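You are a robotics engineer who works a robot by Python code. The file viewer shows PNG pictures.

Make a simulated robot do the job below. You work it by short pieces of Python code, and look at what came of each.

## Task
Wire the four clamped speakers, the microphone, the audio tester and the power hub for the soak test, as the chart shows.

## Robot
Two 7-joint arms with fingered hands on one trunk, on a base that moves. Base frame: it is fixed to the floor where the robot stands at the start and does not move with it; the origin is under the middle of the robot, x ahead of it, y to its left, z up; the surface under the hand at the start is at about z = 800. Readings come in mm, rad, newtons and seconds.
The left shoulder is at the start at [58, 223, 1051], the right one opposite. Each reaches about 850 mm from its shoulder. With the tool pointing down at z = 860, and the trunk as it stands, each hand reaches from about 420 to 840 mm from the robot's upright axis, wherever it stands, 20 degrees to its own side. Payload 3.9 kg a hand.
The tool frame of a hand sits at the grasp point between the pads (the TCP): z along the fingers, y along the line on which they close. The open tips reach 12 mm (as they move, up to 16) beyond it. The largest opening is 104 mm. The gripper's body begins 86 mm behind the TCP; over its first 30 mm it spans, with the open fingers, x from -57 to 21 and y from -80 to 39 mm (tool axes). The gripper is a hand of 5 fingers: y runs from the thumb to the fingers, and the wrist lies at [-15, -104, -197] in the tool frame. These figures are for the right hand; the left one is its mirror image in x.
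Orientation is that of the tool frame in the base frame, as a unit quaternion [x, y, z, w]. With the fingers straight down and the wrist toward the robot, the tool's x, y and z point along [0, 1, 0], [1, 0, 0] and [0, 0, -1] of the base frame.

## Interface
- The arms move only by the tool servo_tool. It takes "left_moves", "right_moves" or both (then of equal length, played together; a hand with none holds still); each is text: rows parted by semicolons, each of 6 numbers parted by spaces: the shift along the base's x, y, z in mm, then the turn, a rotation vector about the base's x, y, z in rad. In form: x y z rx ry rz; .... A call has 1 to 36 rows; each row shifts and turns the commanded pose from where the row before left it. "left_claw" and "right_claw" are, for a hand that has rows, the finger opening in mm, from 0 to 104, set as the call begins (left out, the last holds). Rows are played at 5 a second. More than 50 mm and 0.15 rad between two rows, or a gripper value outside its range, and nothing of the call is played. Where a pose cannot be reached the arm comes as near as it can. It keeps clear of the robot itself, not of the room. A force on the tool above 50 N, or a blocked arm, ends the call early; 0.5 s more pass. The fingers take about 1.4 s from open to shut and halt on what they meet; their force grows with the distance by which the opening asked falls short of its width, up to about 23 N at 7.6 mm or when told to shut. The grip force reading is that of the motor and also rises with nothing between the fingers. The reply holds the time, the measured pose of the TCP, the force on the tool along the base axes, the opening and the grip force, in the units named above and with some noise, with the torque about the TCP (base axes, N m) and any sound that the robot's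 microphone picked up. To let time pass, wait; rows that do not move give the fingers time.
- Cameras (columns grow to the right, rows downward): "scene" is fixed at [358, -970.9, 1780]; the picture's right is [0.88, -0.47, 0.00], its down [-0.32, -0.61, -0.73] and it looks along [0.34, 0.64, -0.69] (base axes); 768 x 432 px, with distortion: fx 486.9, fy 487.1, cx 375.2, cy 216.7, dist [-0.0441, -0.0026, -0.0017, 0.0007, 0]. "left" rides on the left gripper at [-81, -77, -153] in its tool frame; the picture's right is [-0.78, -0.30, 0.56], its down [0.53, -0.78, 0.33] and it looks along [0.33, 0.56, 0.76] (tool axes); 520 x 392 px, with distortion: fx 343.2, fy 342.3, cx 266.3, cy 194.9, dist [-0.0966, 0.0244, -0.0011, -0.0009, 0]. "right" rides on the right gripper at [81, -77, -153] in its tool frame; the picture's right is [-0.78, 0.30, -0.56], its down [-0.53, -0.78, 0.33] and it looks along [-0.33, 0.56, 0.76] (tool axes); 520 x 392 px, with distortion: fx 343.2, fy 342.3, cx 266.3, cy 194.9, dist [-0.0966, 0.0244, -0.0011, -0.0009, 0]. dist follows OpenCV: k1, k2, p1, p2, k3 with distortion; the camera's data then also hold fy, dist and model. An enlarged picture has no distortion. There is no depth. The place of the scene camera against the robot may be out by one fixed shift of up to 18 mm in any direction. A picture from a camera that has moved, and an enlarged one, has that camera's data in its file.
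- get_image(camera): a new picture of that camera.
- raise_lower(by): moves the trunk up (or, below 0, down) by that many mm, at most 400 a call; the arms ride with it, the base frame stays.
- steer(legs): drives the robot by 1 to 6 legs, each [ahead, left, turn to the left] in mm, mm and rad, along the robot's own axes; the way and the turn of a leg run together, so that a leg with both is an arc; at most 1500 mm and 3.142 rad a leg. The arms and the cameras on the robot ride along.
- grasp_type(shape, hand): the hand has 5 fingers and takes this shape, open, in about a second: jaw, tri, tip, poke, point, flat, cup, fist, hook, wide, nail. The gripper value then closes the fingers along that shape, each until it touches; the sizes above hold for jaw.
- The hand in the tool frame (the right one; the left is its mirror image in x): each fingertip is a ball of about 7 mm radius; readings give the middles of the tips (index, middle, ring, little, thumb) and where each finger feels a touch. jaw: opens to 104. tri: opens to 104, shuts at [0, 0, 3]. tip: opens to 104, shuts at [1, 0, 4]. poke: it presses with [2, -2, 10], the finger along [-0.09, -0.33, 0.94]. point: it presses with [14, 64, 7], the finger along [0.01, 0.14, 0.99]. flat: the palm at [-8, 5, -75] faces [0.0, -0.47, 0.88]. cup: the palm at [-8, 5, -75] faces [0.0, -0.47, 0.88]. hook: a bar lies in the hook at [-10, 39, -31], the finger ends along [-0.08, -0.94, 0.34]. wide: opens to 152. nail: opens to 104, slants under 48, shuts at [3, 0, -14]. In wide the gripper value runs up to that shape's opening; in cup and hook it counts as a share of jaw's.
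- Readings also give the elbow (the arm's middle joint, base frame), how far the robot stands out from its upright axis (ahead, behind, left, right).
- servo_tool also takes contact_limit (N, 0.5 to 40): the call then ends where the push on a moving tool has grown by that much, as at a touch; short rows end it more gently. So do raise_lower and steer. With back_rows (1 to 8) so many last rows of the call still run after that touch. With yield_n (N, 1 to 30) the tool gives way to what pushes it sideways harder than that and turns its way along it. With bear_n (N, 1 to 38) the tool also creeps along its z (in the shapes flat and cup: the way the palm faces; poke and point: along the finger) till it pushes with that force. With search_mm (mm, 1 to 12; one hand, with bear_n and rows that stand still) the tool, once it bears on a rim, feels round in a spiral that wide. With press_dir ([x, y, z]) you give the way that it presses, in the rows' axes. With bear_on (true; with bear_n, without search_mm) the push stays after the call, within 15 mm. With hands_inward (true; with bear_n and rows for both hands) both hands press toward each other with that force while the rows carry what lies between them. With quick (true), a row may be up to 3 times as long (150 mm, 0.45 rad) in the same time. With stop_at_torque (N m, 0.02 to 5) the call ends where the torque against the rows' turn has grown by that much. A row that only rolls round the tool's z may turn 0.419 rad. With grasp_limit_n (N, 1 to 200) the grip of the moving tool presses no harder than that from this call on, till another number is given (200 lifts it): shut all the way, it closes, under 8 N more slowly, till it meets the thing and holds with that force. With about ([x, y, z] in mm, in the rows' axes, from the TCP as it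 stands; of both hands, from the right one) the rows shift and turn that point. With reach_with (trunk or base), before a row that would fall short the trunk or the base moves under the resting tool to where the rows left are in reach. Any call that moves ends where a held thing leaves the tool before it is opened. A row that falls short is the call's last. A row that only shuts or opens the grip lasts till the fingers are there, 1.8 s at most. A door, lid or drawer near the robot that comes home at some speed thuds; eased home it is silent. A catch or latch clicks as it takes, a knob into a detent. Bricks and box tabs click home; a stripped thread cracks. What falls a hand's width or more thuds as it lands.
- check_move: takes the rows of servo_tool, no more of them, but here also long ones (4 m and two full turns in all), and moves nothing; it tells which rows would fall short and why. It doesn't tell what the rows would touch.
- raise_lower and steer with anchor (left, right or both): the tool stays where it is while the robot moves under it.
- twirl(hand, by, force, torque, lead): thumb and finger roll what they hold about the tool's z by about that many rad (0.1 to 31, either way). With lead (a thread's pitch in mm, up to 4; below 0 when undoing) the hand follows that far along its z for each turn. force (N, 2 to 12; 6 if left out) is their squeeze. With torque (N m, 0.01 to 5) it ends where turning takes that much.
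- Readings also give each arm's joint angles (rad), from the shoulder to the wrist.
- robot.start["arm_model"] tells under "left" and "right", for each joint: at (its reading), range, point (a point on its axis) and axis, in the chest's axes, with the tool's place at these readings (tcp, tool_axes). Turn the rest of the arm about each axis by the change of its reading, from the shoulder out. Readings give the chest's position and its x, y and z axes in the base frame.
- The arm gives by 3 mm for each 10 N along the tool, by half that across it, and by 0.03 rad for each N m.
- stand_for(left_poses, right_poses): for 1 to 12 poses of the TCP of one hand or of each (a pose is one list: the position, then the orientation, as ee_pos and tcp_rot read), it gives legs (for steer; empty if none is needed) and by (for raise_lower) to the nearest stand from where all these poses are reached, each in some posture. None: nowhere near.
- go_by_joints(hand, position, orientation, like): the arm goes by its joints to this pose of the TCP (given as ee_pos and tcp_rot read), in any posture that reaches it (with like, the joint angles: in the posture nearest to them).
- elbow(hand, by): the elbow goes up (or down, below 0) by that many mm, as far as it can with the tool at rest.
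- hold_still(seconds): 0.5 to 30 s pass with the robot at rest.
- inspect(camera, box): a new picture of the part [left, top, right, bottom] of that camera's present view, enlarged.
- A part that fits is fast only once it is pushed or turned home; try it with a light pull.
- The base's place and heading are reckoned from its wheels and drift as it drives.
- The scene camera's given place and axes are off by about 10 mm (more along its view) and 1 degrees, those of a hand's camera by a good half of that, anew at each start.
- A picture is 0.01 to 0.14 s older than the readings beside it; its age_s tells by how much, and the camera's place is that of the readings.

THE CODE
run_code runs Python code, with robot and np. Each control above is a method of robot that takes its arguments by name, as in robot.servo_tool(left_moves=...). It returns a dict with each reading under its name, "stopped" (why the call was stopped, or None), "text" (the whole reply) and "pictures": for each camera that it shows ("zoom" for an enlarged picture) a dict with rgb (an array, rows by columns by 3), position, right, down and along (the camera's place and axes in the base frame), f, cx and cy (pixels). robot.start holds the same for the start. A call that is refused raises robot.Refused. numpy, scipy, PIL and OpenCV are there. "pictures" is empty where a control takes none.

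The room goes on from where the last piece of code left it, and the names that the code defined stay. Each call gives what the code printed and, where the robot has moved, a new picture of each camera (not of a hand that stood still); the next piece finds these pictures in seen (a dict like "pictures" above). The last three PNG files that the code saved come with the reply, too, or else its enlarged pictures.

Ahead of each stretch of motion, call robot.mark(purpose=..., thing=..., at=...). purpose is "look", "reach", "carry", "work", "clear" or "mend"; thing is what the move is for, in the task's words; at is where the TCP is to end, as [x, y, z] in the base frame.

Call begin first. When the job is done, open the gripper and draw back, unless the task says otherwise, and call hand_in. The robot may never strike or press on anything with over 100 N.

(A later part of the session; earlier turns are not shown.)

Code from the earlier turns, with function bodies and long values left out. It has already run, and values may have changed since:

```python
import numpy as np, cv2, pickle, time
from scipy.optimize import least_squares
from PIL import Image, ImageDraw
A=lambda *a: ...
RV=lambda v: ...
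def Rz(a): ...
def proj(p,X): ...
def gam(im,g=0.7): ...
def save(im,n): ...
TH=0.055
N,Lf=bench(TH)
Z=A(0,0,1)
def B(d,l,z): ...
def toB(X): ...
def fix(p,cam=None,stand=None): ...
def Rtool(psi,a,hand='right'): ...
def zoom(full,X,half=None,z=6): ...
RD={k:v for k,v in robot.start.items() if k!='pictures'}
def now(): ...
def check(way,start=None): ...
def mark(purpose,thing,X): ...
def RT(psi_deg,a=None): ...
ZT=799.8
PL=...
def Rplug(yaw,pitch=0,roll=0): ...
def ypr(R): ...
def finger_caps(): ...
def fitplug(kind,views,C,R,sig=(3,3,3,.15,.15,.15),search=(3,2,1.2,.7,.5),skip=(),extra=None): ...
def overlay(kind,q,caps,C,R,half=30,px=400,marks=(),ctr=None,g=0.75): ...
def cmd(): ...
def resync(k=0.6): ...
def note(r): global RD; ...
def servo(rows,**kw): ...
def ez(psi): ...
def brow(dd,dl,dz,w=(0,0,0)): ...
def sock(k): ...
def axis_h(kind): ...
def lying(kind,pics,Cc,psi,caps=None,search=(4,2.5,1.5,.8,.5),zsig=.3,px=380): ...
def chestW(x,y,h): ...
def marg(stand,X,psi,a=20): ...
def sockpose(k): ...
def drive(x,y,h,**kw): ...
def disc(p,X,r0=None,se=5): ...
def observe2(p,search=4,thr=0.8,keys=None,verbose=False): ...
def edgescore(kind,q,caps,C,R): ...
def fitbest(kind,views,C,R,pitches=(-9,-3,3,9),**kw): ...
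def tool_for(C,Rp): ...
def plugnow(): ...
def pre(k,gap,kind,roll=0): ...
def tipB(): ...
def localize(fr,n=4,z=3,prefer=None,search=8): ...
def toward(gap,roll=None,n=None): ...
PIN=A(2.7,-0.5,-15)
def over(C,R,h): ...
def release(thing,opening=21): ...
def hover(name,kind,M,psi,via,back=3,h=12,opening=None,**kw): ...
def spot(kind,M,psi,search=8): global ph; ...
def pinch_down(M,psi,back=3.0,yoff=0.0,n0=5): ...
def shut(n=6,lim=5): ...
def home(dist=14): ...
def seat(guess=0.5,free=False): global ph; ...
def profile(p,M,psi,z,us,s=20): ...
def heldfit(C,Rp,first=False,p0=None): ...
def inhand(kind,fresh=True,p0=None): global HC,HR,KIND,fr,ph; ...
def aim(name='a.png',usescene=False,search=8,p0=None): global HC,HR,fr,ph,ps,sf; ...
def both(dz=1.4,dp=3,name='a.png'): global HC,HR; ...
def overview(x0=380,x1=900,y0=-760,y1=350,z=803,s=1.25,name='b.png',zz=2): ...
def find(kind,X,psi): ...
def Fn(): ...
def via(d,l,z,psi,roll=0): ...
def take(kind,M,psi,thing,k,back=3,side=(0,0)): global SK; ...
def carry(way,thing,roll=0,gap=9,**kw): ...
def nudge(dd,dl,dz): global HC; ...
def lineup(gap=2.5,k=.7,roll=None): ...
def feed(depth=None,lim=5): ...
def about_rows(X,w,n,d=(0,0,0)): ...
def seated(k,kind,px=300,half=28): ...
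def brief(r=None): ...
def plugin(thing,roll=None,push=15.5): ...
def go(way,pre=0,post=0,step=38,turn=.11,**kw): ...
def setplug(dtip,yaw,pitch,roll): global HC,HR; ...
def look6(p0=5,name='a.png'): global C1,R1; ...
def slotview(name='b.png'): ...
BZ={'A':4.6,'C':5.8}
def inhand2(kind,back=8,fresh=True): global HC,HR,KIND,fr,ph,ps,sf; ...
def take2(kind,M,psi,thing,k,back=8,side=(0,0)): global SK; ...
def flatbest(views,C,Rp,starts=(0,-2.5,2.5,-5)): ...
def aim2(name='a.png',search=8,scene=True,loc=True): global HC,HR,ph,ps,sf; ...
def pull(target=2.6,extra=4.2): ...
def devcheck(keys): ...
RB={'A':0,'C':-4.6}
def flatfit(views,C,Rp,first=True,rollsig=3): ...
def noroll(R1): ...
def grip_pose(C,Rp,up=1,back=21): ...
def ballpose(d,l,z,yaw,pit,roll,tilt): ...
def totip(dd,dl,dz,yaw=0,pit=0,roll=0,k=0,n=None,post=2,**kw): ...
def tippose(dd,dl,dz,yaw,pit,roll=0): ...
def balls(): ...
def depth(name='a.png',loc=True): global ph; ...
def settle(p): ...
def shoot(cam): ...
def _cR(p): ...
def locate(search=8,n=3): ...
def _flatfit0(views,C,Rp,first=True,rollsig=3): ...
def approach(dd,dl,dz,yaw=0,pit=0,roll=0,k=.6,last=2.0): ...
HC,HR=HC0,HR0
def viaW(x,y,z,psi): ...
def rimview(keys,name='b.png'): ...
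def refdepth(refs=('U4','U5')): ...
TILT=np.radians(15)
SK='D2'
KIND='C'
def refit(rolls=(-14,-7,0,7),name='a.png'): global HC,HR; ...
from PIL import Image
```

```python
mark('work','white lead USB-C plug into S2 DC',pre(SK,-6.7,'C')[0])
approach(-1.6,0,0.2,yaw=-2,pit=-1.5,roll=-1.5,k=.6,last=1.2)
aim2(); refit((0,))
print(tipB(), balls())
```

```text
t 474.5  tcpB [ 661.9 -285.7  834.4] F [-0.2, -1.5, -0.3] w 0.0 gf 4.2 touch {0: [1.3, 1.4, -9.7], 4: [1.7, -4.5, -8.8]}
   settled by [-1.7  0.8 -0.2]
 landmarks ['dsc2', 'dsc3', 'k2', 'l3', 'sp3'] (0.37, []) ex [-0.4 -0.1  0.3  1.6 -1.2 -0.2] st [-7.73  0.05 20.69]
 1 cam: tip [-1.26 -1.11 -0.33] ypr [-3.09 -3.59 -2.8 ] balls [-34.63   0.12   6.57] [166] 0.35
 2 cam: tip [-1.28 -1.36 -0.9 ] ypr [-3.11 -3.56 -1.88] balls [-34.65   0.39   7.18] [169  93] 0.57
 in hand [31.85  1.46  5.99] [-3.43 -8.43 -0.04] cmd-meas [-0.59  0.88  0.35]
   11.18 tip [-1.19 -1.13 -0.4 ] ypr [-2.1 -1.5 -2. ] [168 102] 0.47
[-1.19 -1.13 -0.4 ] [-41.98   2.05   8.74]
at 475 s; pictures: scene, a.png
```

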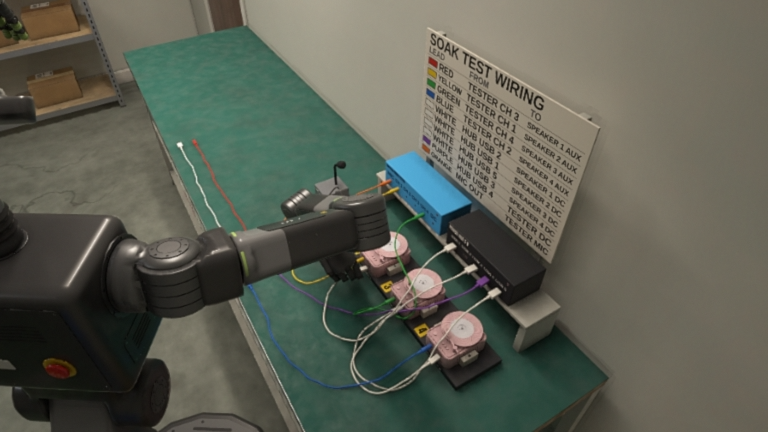

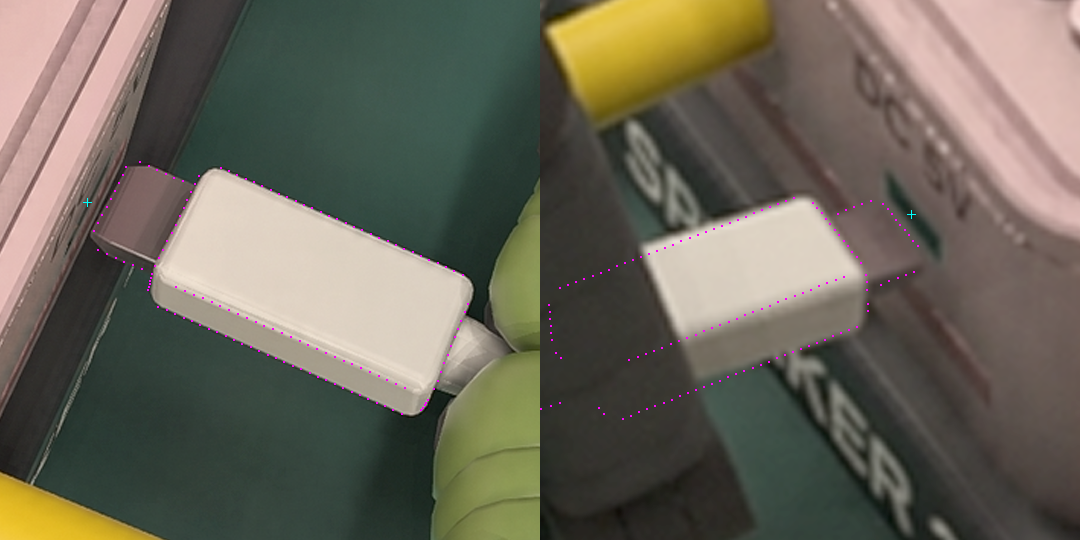

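```python
servo([brow(0,1.2,.5),brow(.3,.1,0),brow(1.2,0,0),brow(1.5,0,0),brow(1.2,0,0),np.zeros(6)])
aim2(); 
print(tipB(), balls())
```

```text
t 476.2  tcpB [ 665.6 -283.7  834.2] F [-0.5, -0.5, 0.2] w 0.1 gf 8.7 touch None
   settled by [-1.   0.1 -0.1]
 landmarks ['dsc2', 'dsc3', 'k2', 'l3', 'sp2', 'sp3'] (0.59, []) ex [ 0.2 -0.6  0.  -0.7 -0.1  0.4] st [-7.68  0.12 20.51]
 1 cam: tip [4.01 2.81 9.23] ypr [-6.64  9.36 -8.41] balls [-34.78  -5.75   5.64] [111] 0.34
 2 cam: tip [4.06 3.16 9.91] ypr [-6.   10.41 -8.79] balls [-34.83  -5.7    5.72] [109  50] 0.3
 in hand [36.48 -1.76 -1.77] [-6.73  5.42 -7.07] cmd-meas [-0.14  0.84  0.41]
[4.06 3.16 9.91] [-38.24   3.37   9.18]
at 476 s; pictures: scene, right, a.png
```

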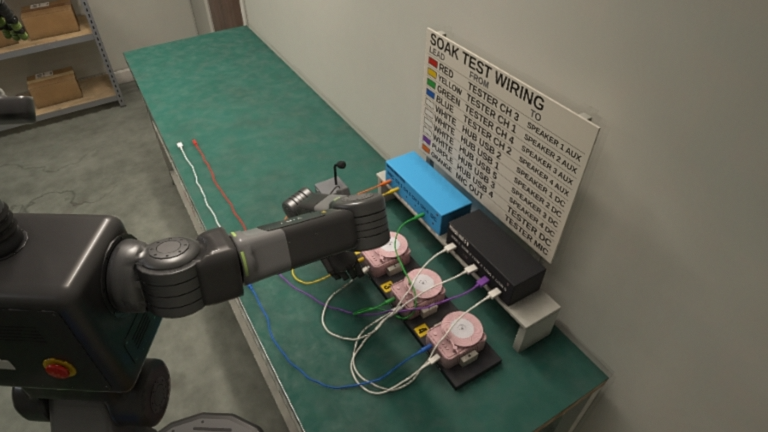

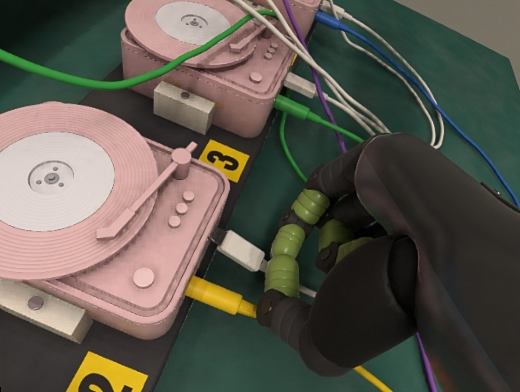

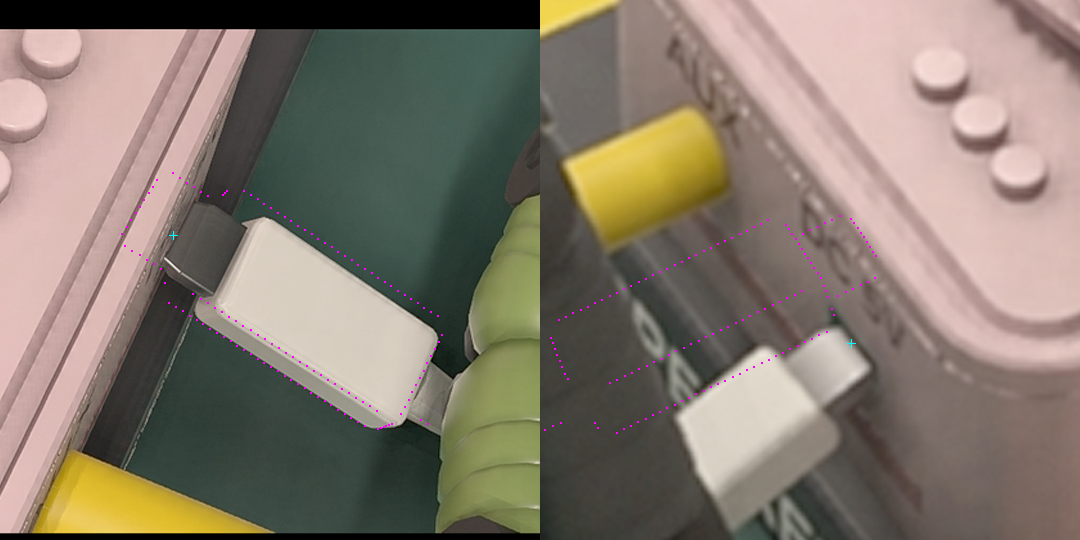

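```python
fr=shoot('right'); sf=shoot('scene')
a=zoom(fr,sock('D2')-N*25,z=2.5); b=zoom(sf,sock('D2')-N*25-Z*15,z=5)
save(np.hstack([cv2.resize(a['rgb'],(716,540)),cv2.resize(b['rgb'],(960,540))]),'a.png')
print(RD['right_fingertips'], RD['right_gripper_width'])
```

```text
[[5.1, 3.4, -15.3], [-8.6, -2.1, -58.0], [-25.0, -4.6, -64.8], [-35.6, -5.9, -70.3], [3.0, -7.4, -16.0]] 0.1
at 476 s; pictures: a.png
```

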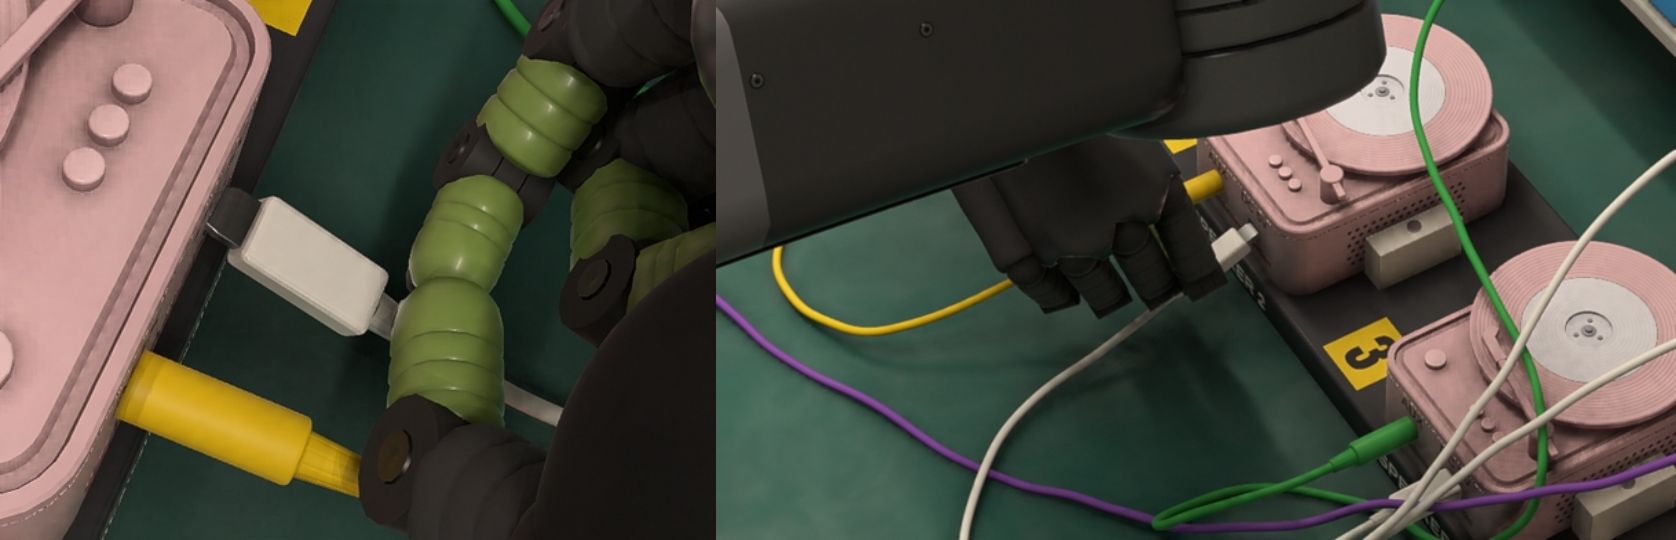

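```python
locate(n=3); caps=finger_caps()
ph=zoom(fr,sock('D2')-N*18-Z*6,z=4); sf=shoot('scene'); ps=zoom(sf,sock('D2')-N*14-Z*5)
V=[(fix(ph),caps),(fix(ps),caps)]; out=[]
for p0 in (15,22,29):
  for r0 in (-10,0,10):
    Rp=Rplug(TH-np.radians(4),np.radians(p0),np.radians(r0)); C=sock('D2')+N*.7-Rp[:,0]*6.7
    try: C1,R1,inf=fitplug('C',V,C,Rp,sig=(3,3,3,.2,.2,.2),search=(2.5,1.5,.8,.6,.5))
    except Exception as e: print(e); continue
    out.append((sum(edgescore('C',v[0],caps,C1,R1) for v in V),C1,R1,inf))
out.sort(key=lambda o:-o[0])
for s,C1,R1,inf in out[:5]: print(round(s,2),'tip',(toB(C1+R1[:,0]*6.7)-toB(sock('D2'))).round(2),'ypr',ypr(Rz(-TH)@R1).round(1),inf['n'],inf['med'])
s,Cf,Rf,inf=out[0]
print('mid',toB(Cf-13*Rf[:,0])-toB(sock('D2')),'rear',toB(Cf-26*Rf[:,0])-toB(sock('D2')),'balls',balls())
print('tool tilt',ypr(Rz(-TH)@now()[1]@Rtool(0,0).T))
save(np.hstack([overlay('C',V[0][0],caps,Cf,Rf,24,540,[sock(SK)],ctr=Cf-N*9,g=.8),overlay('C',V[1][0],[],Cf,Rf,24,540,[sock(SK)],ctr=Cf-N*3,g=.7)]),'a.png')
```

```text
landmarks ['dsc2', 'dsc3', 'k2', 'l3', 'sp2', 'sp3'] (0.49, []) ex [ 0.2 -0.5  0.  -0.6 -0.1  0.4] st [-7.64  0.18 20.38]
10.07 tip [ 0.04 -0.71 -0.2 ] ypr [  1.6  25.6 -13.5] [161 100] 0.52
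10.07 tip [-0.02 -0.65 -0.12] ypr [  1.9  26.  -13.7] [161 100] 0.53
10.07 tip [ 0.04 -0.71 -0.2 ] ypr [  1.6  25.7 -13.5] [161 100] 0.53
10.06 tip [ 0.08 -0.74 -0.27] ypr [  1.5  25.3 -13.5] [161  98] 0.54
10.04 tip [ 0.12 -0.77 -0.28] ypr [  1.3  25.1 -13.5] [160  95] 0.48
mid [-17.71  -1.22  -8.73] rear [-29.43  -1.55 -14.35] balls [-38.24   3.36   9.14]
tool tilt [ 1.2  19.75 -2.42]
at 476 s; pictures: a.png
```

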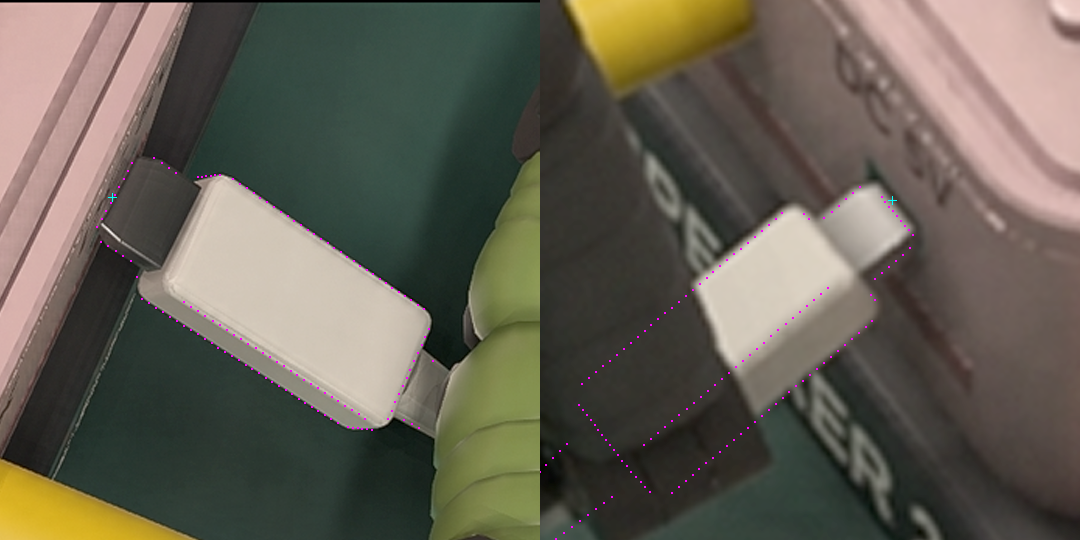

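```python
sf=shoot('scene'); p=zoom(sf,sock('D2')-N*85-Z*30,z=4.5); q=fix(p)
im=Image.fromarray(gam(p['rgb'],.75)).resize((1536,864),Image.BICUBIC); d=ImageDraw.Draw(im); s=1536/p['rgb'].shape[1]
for dd in range(-160,1,20):
    for dl in (-40,-20,0,20,30,50):
        X=sock('D2')+B(dd,dl,0); X[2]=ZT+1.75; u=proj(q,X)*s
        d.ellipse([u[0]-2,u[1]-2,u[0]+2,u[1]+2],fill=(0,255,255) if dl else (255,0,255))
        if dl in(0,): d.text((u[0]+4,u[1]+2),str(dd),fill=(255,255,255))
im.save('a.png'); print(p['rgb'].shape)
```

```text
(435, 768, 3)
at 476 s; pictures: a.png
```

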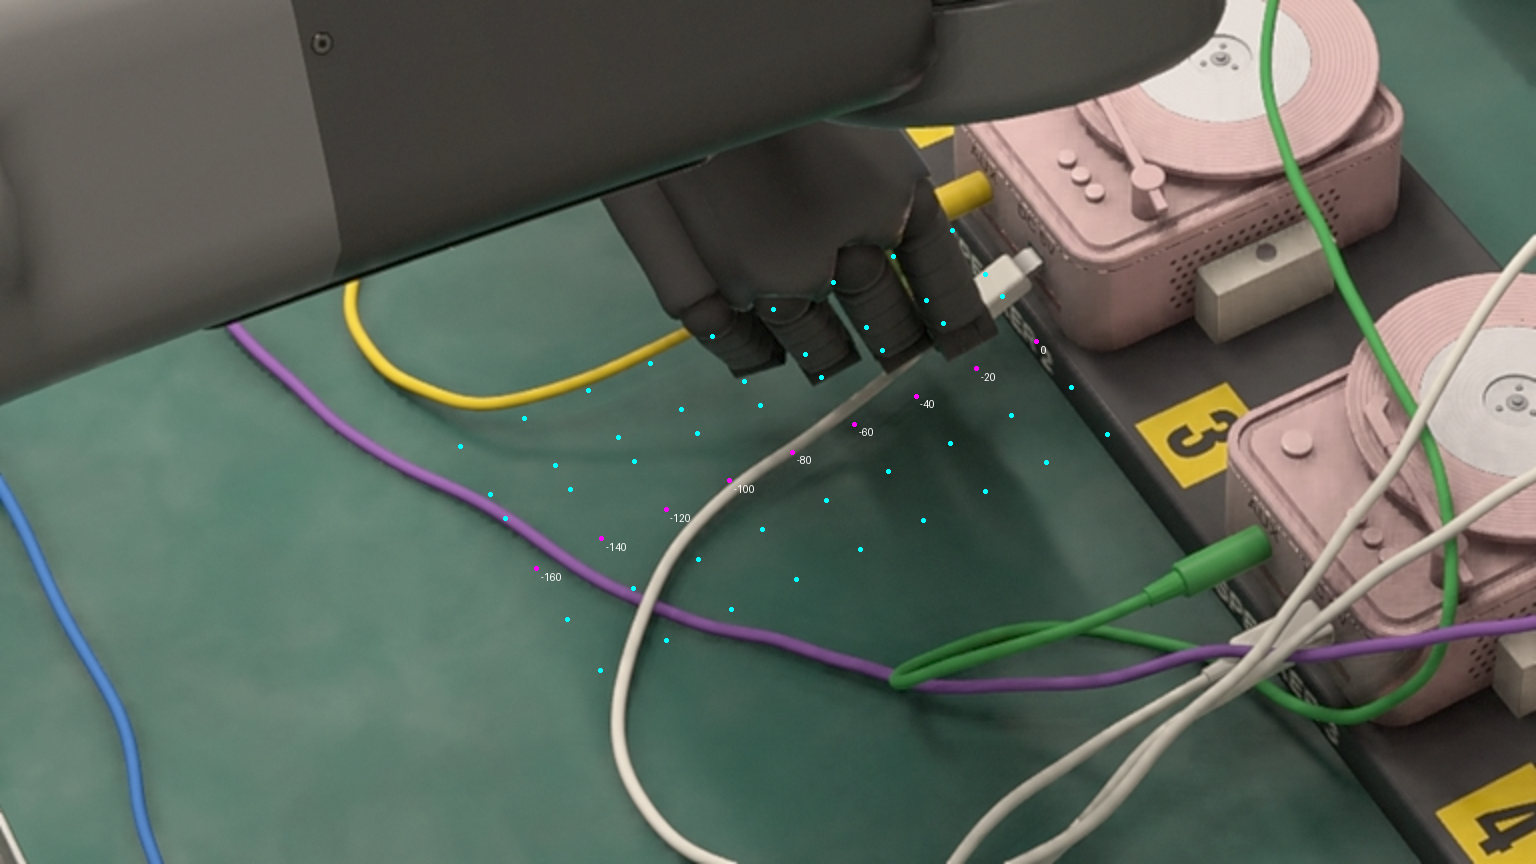

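```python
Mc=sock('D2')+B(-82,-2.5,0); R=RT(np.degrees(TH)+2)
mark('mend','white lead USB-C plug (slipped at S2 DC)',over(Mc,R,0))
P0,R0=cmd()
go([(P0+B(-25,-3,1),R0),(over(Mc,R,24),R),(over(Mc,R,11),R)],step=22,post=1,right_claw=15)
fr=shoot('right'); P,Rn=now(); a=zoom(fr,P+Rn@PIN-Z*8,z=2.6); q=fix(a); im=Image.fromarray(gam(a['rgb'],.7)).resize((1040,784),Image.BICUBIC); d=ImageDraw.Draw(im); s=1040/a['rgb'].shape[1]
for dd in range(-110,-40,10):
    for dl in (-10,-5,0,5):
        X=sock('D2')+B(dd,dl,0); X[2]=ZT+4; u=proj(q,X)*s
        d.ellipse([u[0]-2,u[1]-2,u[0]+2,u[1]+2],fill=(0,255,255) if dl else (255,0,255))
        if dl in(0,): d.text((u[0]+4,u[1]+2),str(dd),fill=(255,0,0))
im.save('a.png'); print(balls())
```

```text
t 477.5  tcpB [ 622.  -289.7  804.9] F [0.3, 0.4, 0.7] w 15.7 gf 0.1 touch None
   settled by [-1.5 -0.3 -1.2]
[-81.34  -3.16 -21.32]
at 478 s; pictures: scene, right, a.png
```

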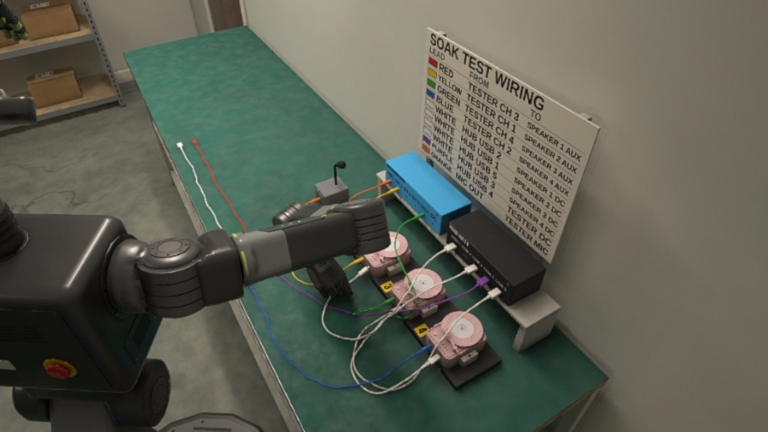

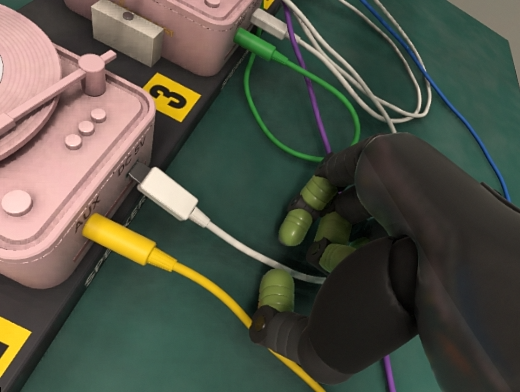

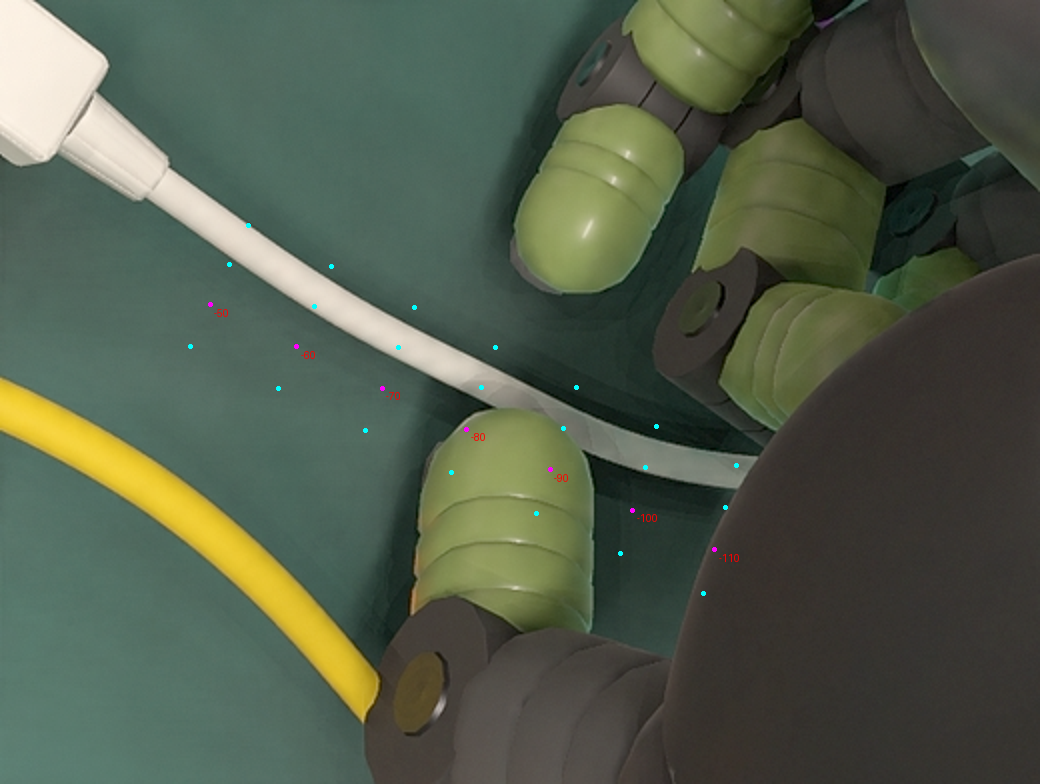

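```python
Mc=sock('D2')+B(-82,-4.2,0)
pinch_down(Mc,np.degrees(TH)+2,0,n0=3); r=shut(5)
print(r['right_touch'] if r.get('right_touch') else None)
mark('mend','white lead USB-C plug (slipped at S2 DC)',now()[0]+B(-42,-22,6))
servo([brow(-2,0,4),brow(-8,-2,4),brow(-11,-6,0),brow(-11,-7,0),brow(-10,-7,-2),np.zeros(6)],right_claw=0,grasp_limit_n=13)
fr=shoot('right'); Image.fromarray(fr['rgb']).save('a.png')
```

```text
t 478.9  tcpB [ 621.2 -289.4  794.1] F [-0.03, -0.01, 0.47] w 15.7 gf 0.0 touch None
    pinch off target [ 1.13 -0.49 -0.21]
t 481.5  tcpB [ 620.9 -289.6  793.9] F [-0.19, 0.97, 2.31] w 0.2 gf 5.6 touch {4: [-1.0, -4.5, -7.2]}
    [4.4, 3.7, -13.6] [2.4, -11.1, -15.1]
[None, None, None, None, [-1.0, -4.5, -7.2]]
t 483.0  tcpB [ 579.4 -311.5  798.8] F [0.0, -0.3, -0.5] w 0.2 gf 6.0 touch None
   settled by [-0.2 -0.3 -1.1]
at 483 s; pictures: scene, right, a.png
```

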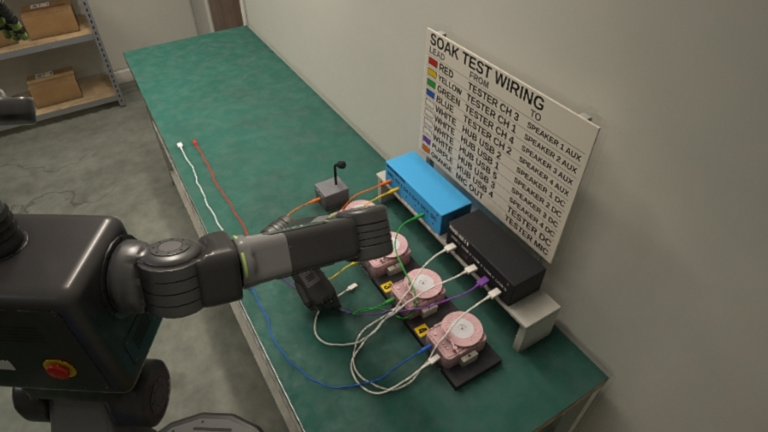

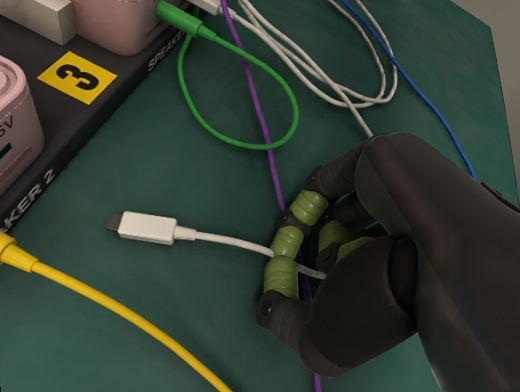

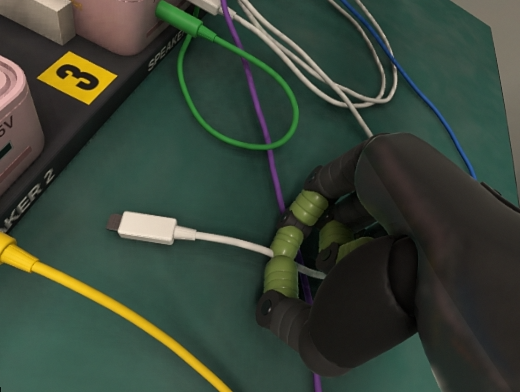

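```python
locate(n=2); q=fix(fr)
def hit(q,uv,z):
    # ray through a pixel of a corrected picture, on the level z
    s=least_squares(lambda x:proj(q,A(x[0],x[1],z))-A(uv),now()[0][:2]); return A(s.x[0],s.x[1],z)
X=hit(q,(147,227),ZT+6); X2=hit(q,(185,233),ZT+4); psi=np.degrees(np.arctan2(*(X-X2)[1::-1])); print(toB(X),psi)
ph=zoom(fr,X,z=3.3); sf=shoot('scene'); ps=zoom(sf,X)
M,psi,im=lying('C',[ph,ps],X,psi,search=(6,4,2.5,1.5,.8,.5),px=420); save(im,'a.png')
print(toB(M)-toB(sock('D2')),psi)
TILT=np.radians(7)
R=RT(psi); Cg=M-ez(psi)*9
print(check([(over(Cg,R,25),R),(over(Cg,R,0),R)],cmd()).split('\nright fingertips')[0])
```

```text
landmarks ['f21', 'f30', 'l3'] (0.2, []) ex [ 0.3 -0.1  0.1  1.1  0.3 -0.6] st [-7.71  0.05 20.52]
[ 645.28 -298.16  805.8 ] 24.066935083974027
lying C mid [ 658.7  -265.32  805.3 ] B [ 644.51 -298.14  805.3 ] ypr [18.09 -8.68 -3.97] {'sd': array([0.06, 0.06, 0.11, 0.5 , 0.41, 0.2 ]), 'n': array([171, 166]), 'med': 0.75}
[-56.39 -12.86 -34.29] 18.090934027270833
every row is in reach
at 483 s; pictures: scene, a.png
```

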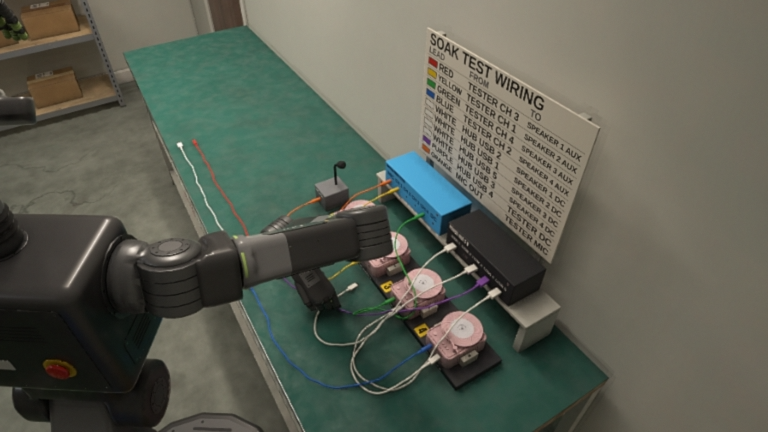

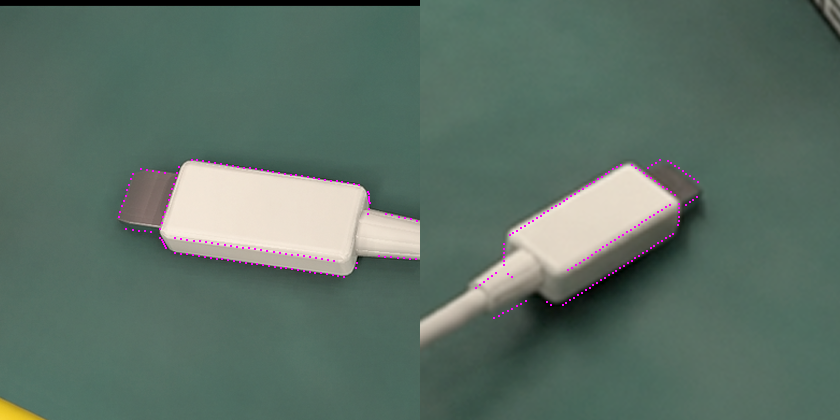

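```python
P0,R0=cmd(); mark('mend','white lead USB-C plug (new grip on its body)',over(Cg,R,0))
servo(np.zeros((1,6)),right_claw=22) if False else None
go([(P0+B(3,1,4),R0),(over(Cg-ez(psi)*30,R,16),R),(over(Cg,R,13),R)],pre=1,step=18,post=1,right_claw=22)
locate(n=2); ph=zoom(fr,A(M[0],M[1],805),z=3.3); sf=shoot('scene'); ps=zoom(sf,M)
M,psi,im=lying('C',[ph,ps],M,psi,search=(6,4,2.5,1.5,.8,.5),px=420); save(im,'a.png')
```

```text
t 485.6  tcpB [ 635.7 -301.3  806.5] F [0.0, 0.3, 1.3] w 22.8 gf 0.0 touch None
   settled by [ 1.2  0.6 -1.6]
 landmarks ['k2'] (0.14, []) ex [ 0.6  0.7  0.4 -0.6  0.7 -0.3] st [-7.79  0.05 20.52]
lying C mid [ 657.76 -264.79  802.75] B [ 643.6  -297.57  802.75] ypr [13.08  0.61 -4.53] {'sd': array([0.09, 0.14, 0.25, 0.63, 0.84, 0.4 ]), 'n': array([138,   4]), 'med': 0.67}
at 486 s; pictures: scene, right, a.png
```

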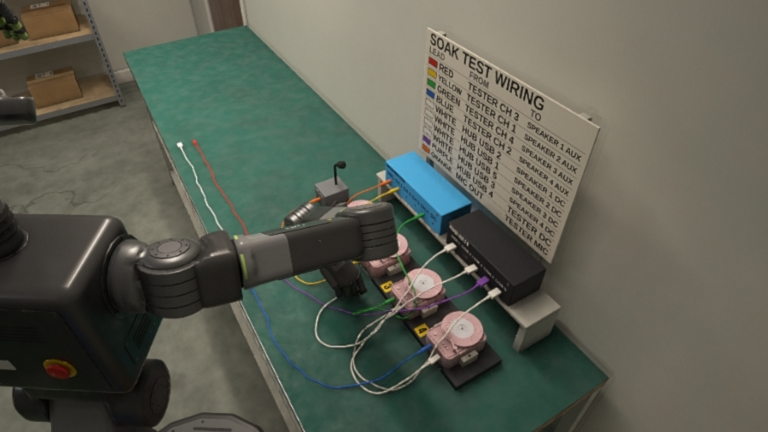

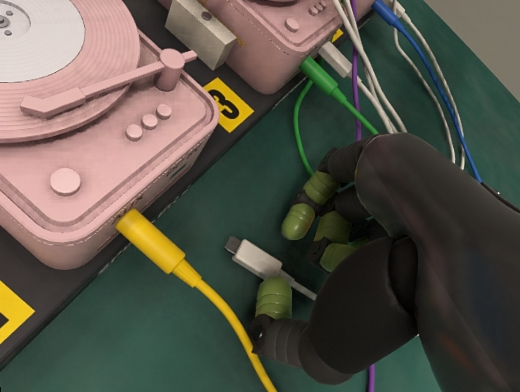

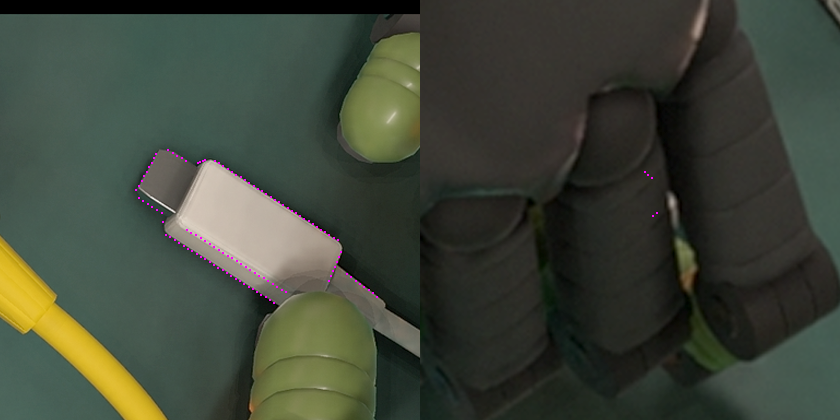

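```python
pinch_down(M,psi,8.0,n0=4); r=shut(7); SK='D2'
assert r['right_finger_force']>3 and r.get('right_touch'),'no hold'
mark('carry','white lead USB-C plug to S2 DC',sock('D2')-N*40)
r=servo([brow(0,0,5),brow(0,0,8),brow(0,0,8),brow(0,0,8)],right_claw=0,grasp_limit_n=13)
save(inhand2('C',8),'a.png')
```

```text
t 487.1  tcpB [ 634.4 -298.7  793.1] F [0.3, 0.12, 0.52] w 23.0 gf 0.0 touch {4: [-1.1, -18.1, -6.8]}
    pinch off target [-0.45 -1.01  0.43]
t 489.0  tcpB [ 635.3 -298.8  793.3] F [-0.14, -0.45, 2.74] w 7.9 gf 5.3 touch {0: [1.5, 7.2, -9.8], 4: [1.7, -6.5, -13.9]}
    [2.9, 9.9, -14.0] [2.0, -12.8, -14.9]
t 490.2  tcpB [ 633.6 -298.7  819.3] F [0.5, 0.1, 1.0] w 7.5 gf 13.1 touch {0: [-0.8, 5.2, -10.1], 4: [-0.2, -7.4, -11.2]}
in hand [23.48 -0.57 -5.97] [-0.45 -1.69 -0.28] balls [-21.19   0.76   5.19] [110] 0.19
at 490 s; pictures: scene, right, a.png
```

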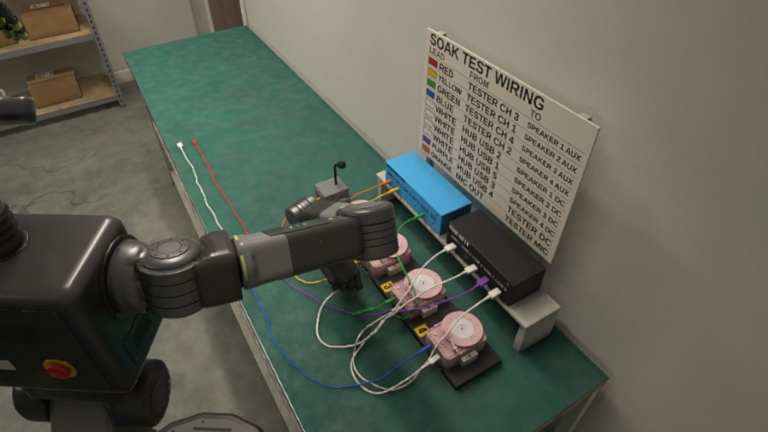

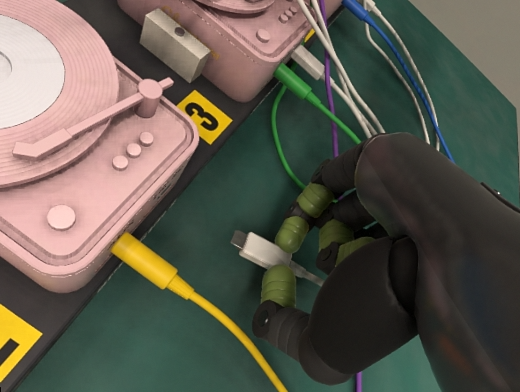

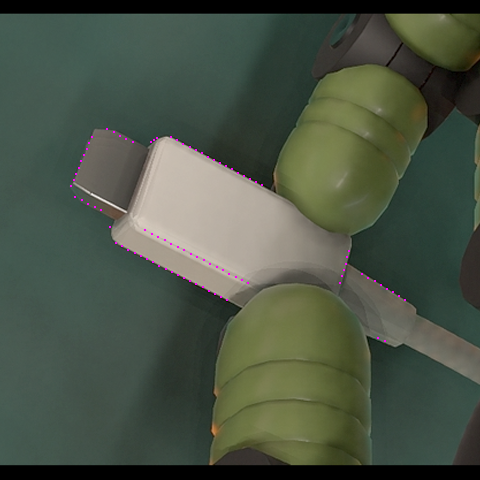

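```python
way=[tippose(-24,-4,3,2,-4,5),tippose(-12,0,.3,0,-4,5),tippose(-5,0,0.2,0,-4,5)]
print(check(way+[tippose(14,0,0,0,-4,5)],cmd()).split('\nright fingertips')[0])
mark('carry','white lead USB-C plug to S2 DC',way[-1][0])
go(way,step=12,turn=.08,post=1)
aim2(); refit((0,5))
print(tipB(),balls())
```

```text
every row is in reach
t 491.4  tcpB [ 665.5 -286.1  832.2] F [0.1, 0.5, -0.1] w 7.5 gf 13.3 touch {0: [-0.1, 5.3, -9.7], 4: [-0.1, -7.1, -11.4]}
   settled by [-0.1  0.6 -0.9]
 landmarks ['dsc2'] (0.03, []) ex [ 0.1 -0.   0.1  0.   0.2  0. ] st [-7.8   0.05 20.51]
 1 cam: tip [-6.38 -0.97 -0.92] ypr [-0.35 -4.58  4.87] balls [-21.3    0.69   5.05] [109] 0.17
 2 cam: tip [-6.38 -0.97 -0.92] ypr [-0.35 -4.57  4.87] balls [-21.3    0.69   5.05] [109   0] 0.17
 in hand [23.21 -0.13 -5.99] [-0.66 -2.18 -0.35] cmd-meas [1.1  0.43 1.  ]
numpy/_core/fromnumeric.py:3860: RuntimeWarning: Mean of empty slice.
  return _methods._mean(a, axis=axis, dtype=dtype,
numpy/_core/_methods.py:144: RuntimeWarning: invalid value encountered in divide
  ret = ret.dtype.type(ret / rcount)
   nan tip [-6.28 -0.89 -0.72] ypr [-0.5 -5.   4.9] [109   0] 0.19
   nan tip [-6.28 -0.89 -0.71] ypr [-0.5 -4.9  5. ] [109   0] 0.2
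[-6.28 -0.89 -0.72] [-33.88  -0.14   6.35]
at 491 s; pictures: scene, right, a.png
```

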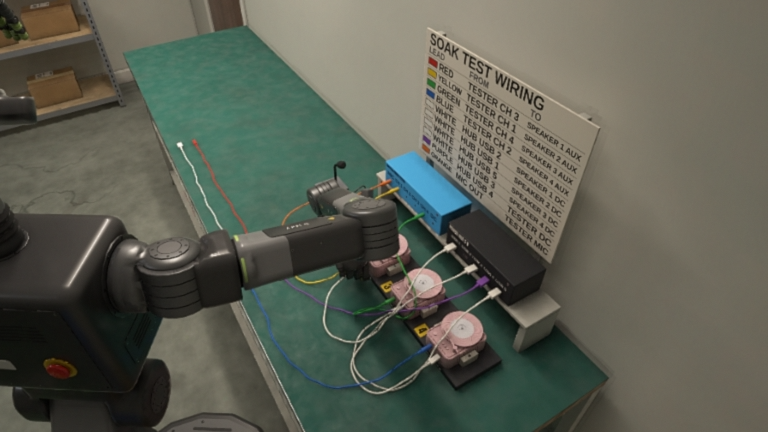

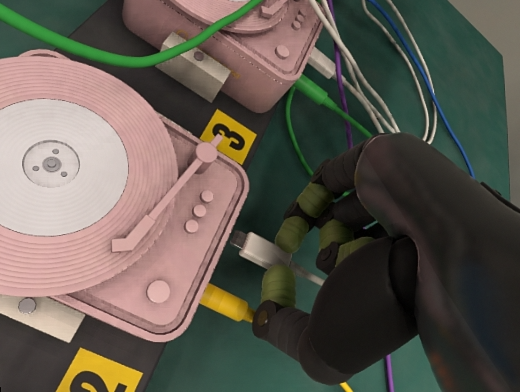

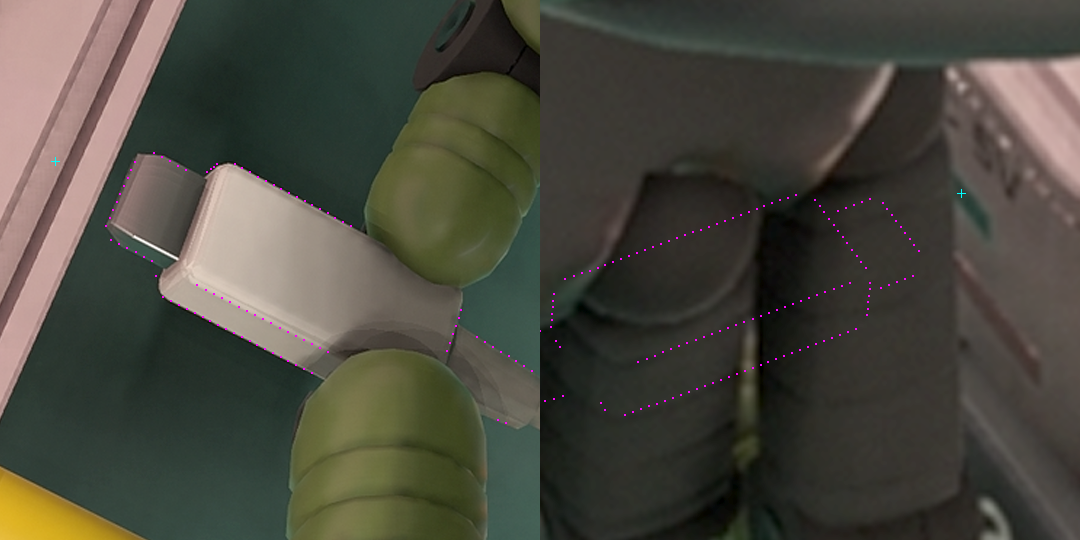

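```python
mark('work','white lead USB-C plug into S2 DC',pre(SK,-6.7,'C')[0])
servo([brow(1.5,.6,.2),brow(1.5,.1,0),brow(1,0,0),np.zeros(6)])
aim2(scene=False); print(tipB(),balls())
qy=fix(zoom(fr,sock('A2')-N*18,z=5)); Cy,Ry,inf=fitplug('jack',[(qy,finger_caps())],sock('A2')-N*.5,Rplug(TH),sig=(.3,3,.2,.01,.03,.03),skip=[(0,'tip'),(0,'pin'),(0,'front')],search=(2,1.2,.8,.6))
print('yellow',toB(Cy)-toB(sock('A2')),ypr(Rz(-TH)@Ry),inf)
```

```text
t 492.3  tcpB [ 669.7 -284.3  831.3] F [-0.3, 0.0, -0.1] w 7.5 gf 12.7 touch {0: [0.4, 5.2, -9.9], 4: [0.6, -7.2, -11.2]}
   settled by [-2.  -0.6 -1. ]
 landmarks ['dsc2'] (0.21, []) ex [-0.8 -0.6 -0.5  0.6 -1.1  0.3] st [-7.72  0.02 20.5 ]
 1 cam: tip [-3.48  1.19  2.38] ypr [4.06 6.65 4.89] balls [-19.26   1.17   6.05] [97] 0.5
 in hand [22.49 -1.45 -8.88] [ 4.77  8.51 -0.56] cmd-meas [1.28 0.5  2.07]
[-3.48  1.19  2.38] [-29.98   0.45   5.39]
yellow [-0.18  0.07 -0.1 ] [ 0.06  2.2  -0.  ] {'sd': array([0.2 , 0.1 , 0.19, 0.57, 1.33, 0.41]), 'n': array([58]), 'med': 0.35}
at 492 s; pictures: scene, right, a.png
```

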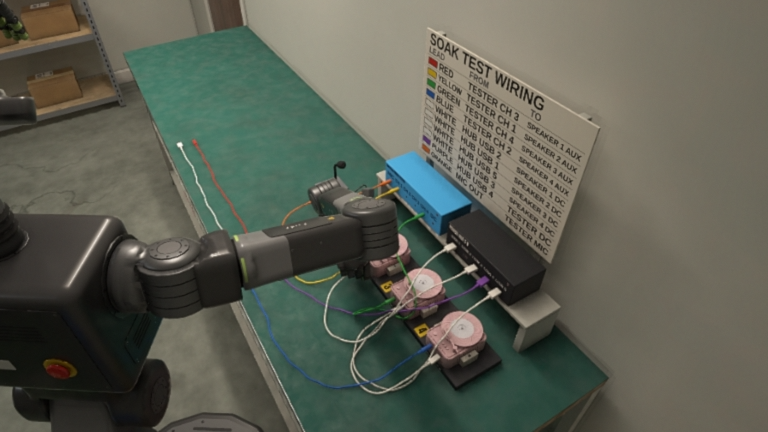

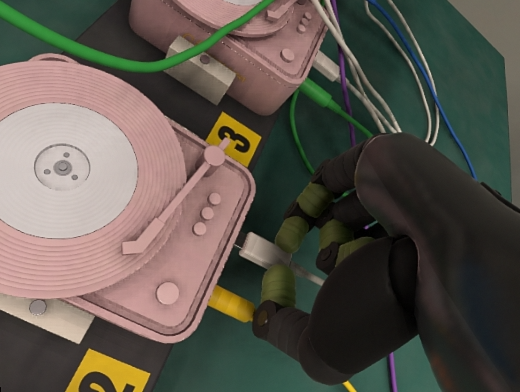

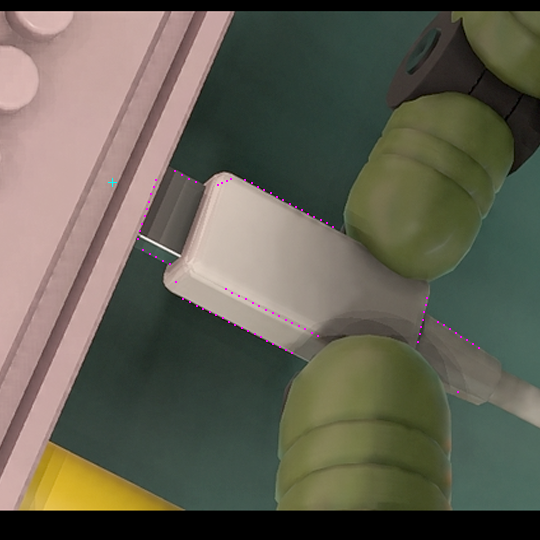

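```python
HC=A(23.25,-0.1,-5.9); HR=Rtool(0,TILT).T@Rplug(np.radians(-.7),np.radians(-2.3),np.radians(-.3))
def holdfit(name='a.png',sig=(1,.7,.5,.02,.02,.02)):
    """refine the held plug from its body only, near the known in-hand pose"""
    global ph
    C,Rp=plugnow(); ph=zoom(fr,C-N*8,z=4); caps=finger_caps(); b=np.radians(RB.get(KIND,0))
    C1,R1,inf=fitplug(KIND,[(fix(ph),caps)],C,Rp@RV([b,0,0]),sig=sig,search=(1.2,.8,.6,.5),skip=[(0,'tip'),(0,'pin')]); R1=R1@RV([-b,0,0])
    print(' kept: tip',tipB().round(2),'| refit',(toB(C1+R1[:,0]*PL[KIND]['pl'])-toB(sock(SK))).round(2),ypr(Rz(-TH)@R1).round(1),inf['n'],inf['med'],'balls',balls().round(1),'cmd-meas',toB(cmd()[0]-now()[0]).round(1))
    save(overlay(KIND,fix(ph),caps,C1,R1,27,540,[sock(SK)],ctr=C1-N*8,g=.7),name); return C1,R1
holdfit()
```

```text
kept: tip [-2.43 -0.41 -1.95] | refit [-2.62 -0.41 -1.92] [-0.3 -4.5  5. ] [88] 0.12 balls [-30.    0.5   5.4] cmd-meas [1.3 0.5 2.1]
at 492 s; pictures: a.png
```

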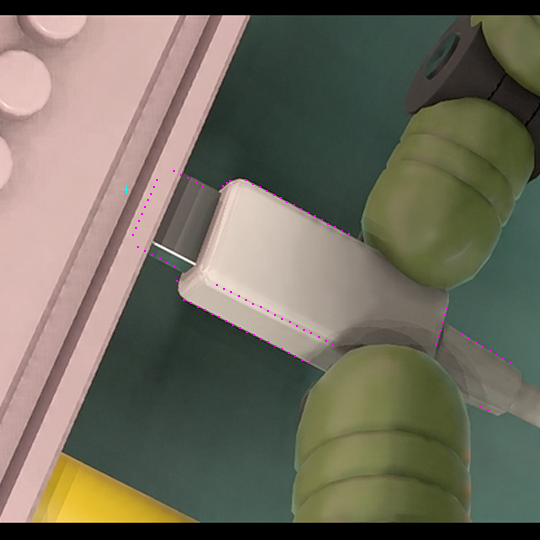

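```python
servo([brow(0,.2,1.0),brow(.7,.1,.4),np.zeros(6),np.zeros(6)])
locate(n=2); holdfit();
```

```text
t 493.2  tcpB [ 670.6 -286.5  833.8] F [0.04, 0.28, -0.43] w 7.5 gf 12.6 touch {0: [-0.1, 5.1, -10.5], 4: [-0.6, -7.1, -11.1]}
   settled by [-1.   0.6 -0.6]
 landmarks ['dsc2', 'l3', 'sp2'] (0.4, []) ex [-0.6  0.3 -0.   0.2 -1.2 -0.6] st [-7.71 -0.02 20.6 ]
 kept: tip [-1.34 -0.85  0.37] | refit [-1.51 -0.83  0.4 ] [-0.4 -4.5  5. ] [90] 0.15 balls [-28.9   0.1   7.7] cmd-meas [0.9 1.2 1.1]
at 493 s; pictures: scene, a.png
```

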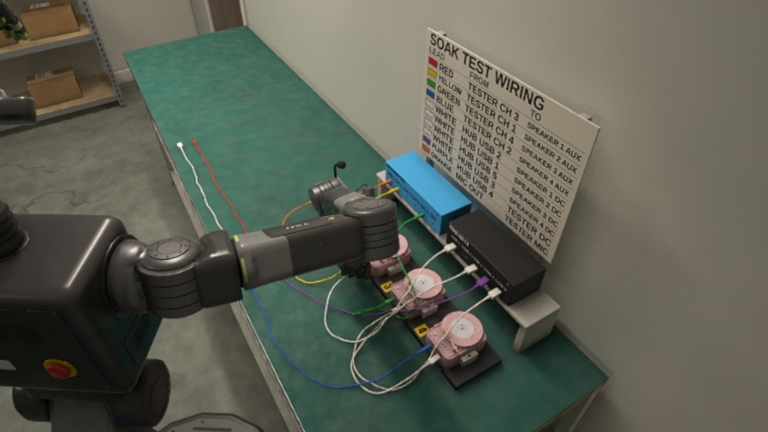

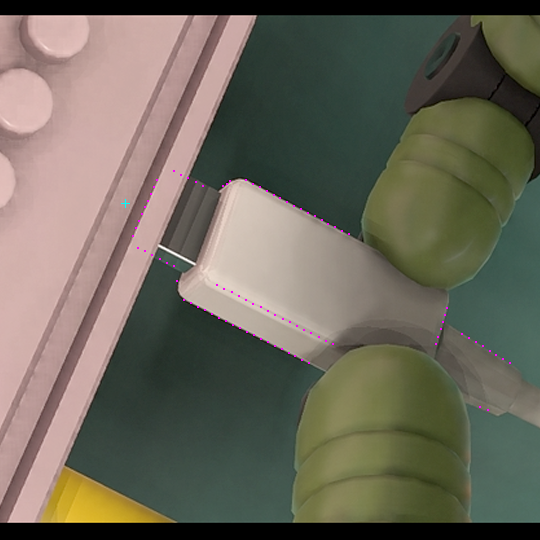

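```python
servo([brow(.6,.4,0),brow(1.4,.1,0),brow(1.5,0,0),brow(1.5,0,0),np.zeros(6),np.zeros(6)],right_claw=0,grasp_limit_n=200)
locate(n=2); holdfit(sig=(2,1,.7,.03,.04,.03));
```

```text
t 494.5  tcpB [ 673.6 -284.9  833. ] F [-6.2, -0.59, 0.38] w 6.0 gf 23.2 touch {0: [-0.4, 5.2, -8.8], 4: [-1.3, -6.9, -10.3]}
    off the command by [-2.46 -1.34 -0.9 ] [-1.22  0.82 -3.44]
   settled by [-0.4  1.5 -0.5]
 landmarks ['dsc2', 'l3', 'sp2'] (0.4, []) ex [ 0.5 -0.8  0.8 -0.5  0.2  1. ] st [-7.7   0.02 20.42]
 kept: tip [ 1.38 -0.08 -0.19] | refit [ 1.3   1.5  -0.32] [ 2.5 -8.8 -2.1] [85] 0.74 balls [-26.2   0.8   7.2] cmd-meas [3.2 0.9 1.6]
at 495 s; pictures: scene, right, a.png
```

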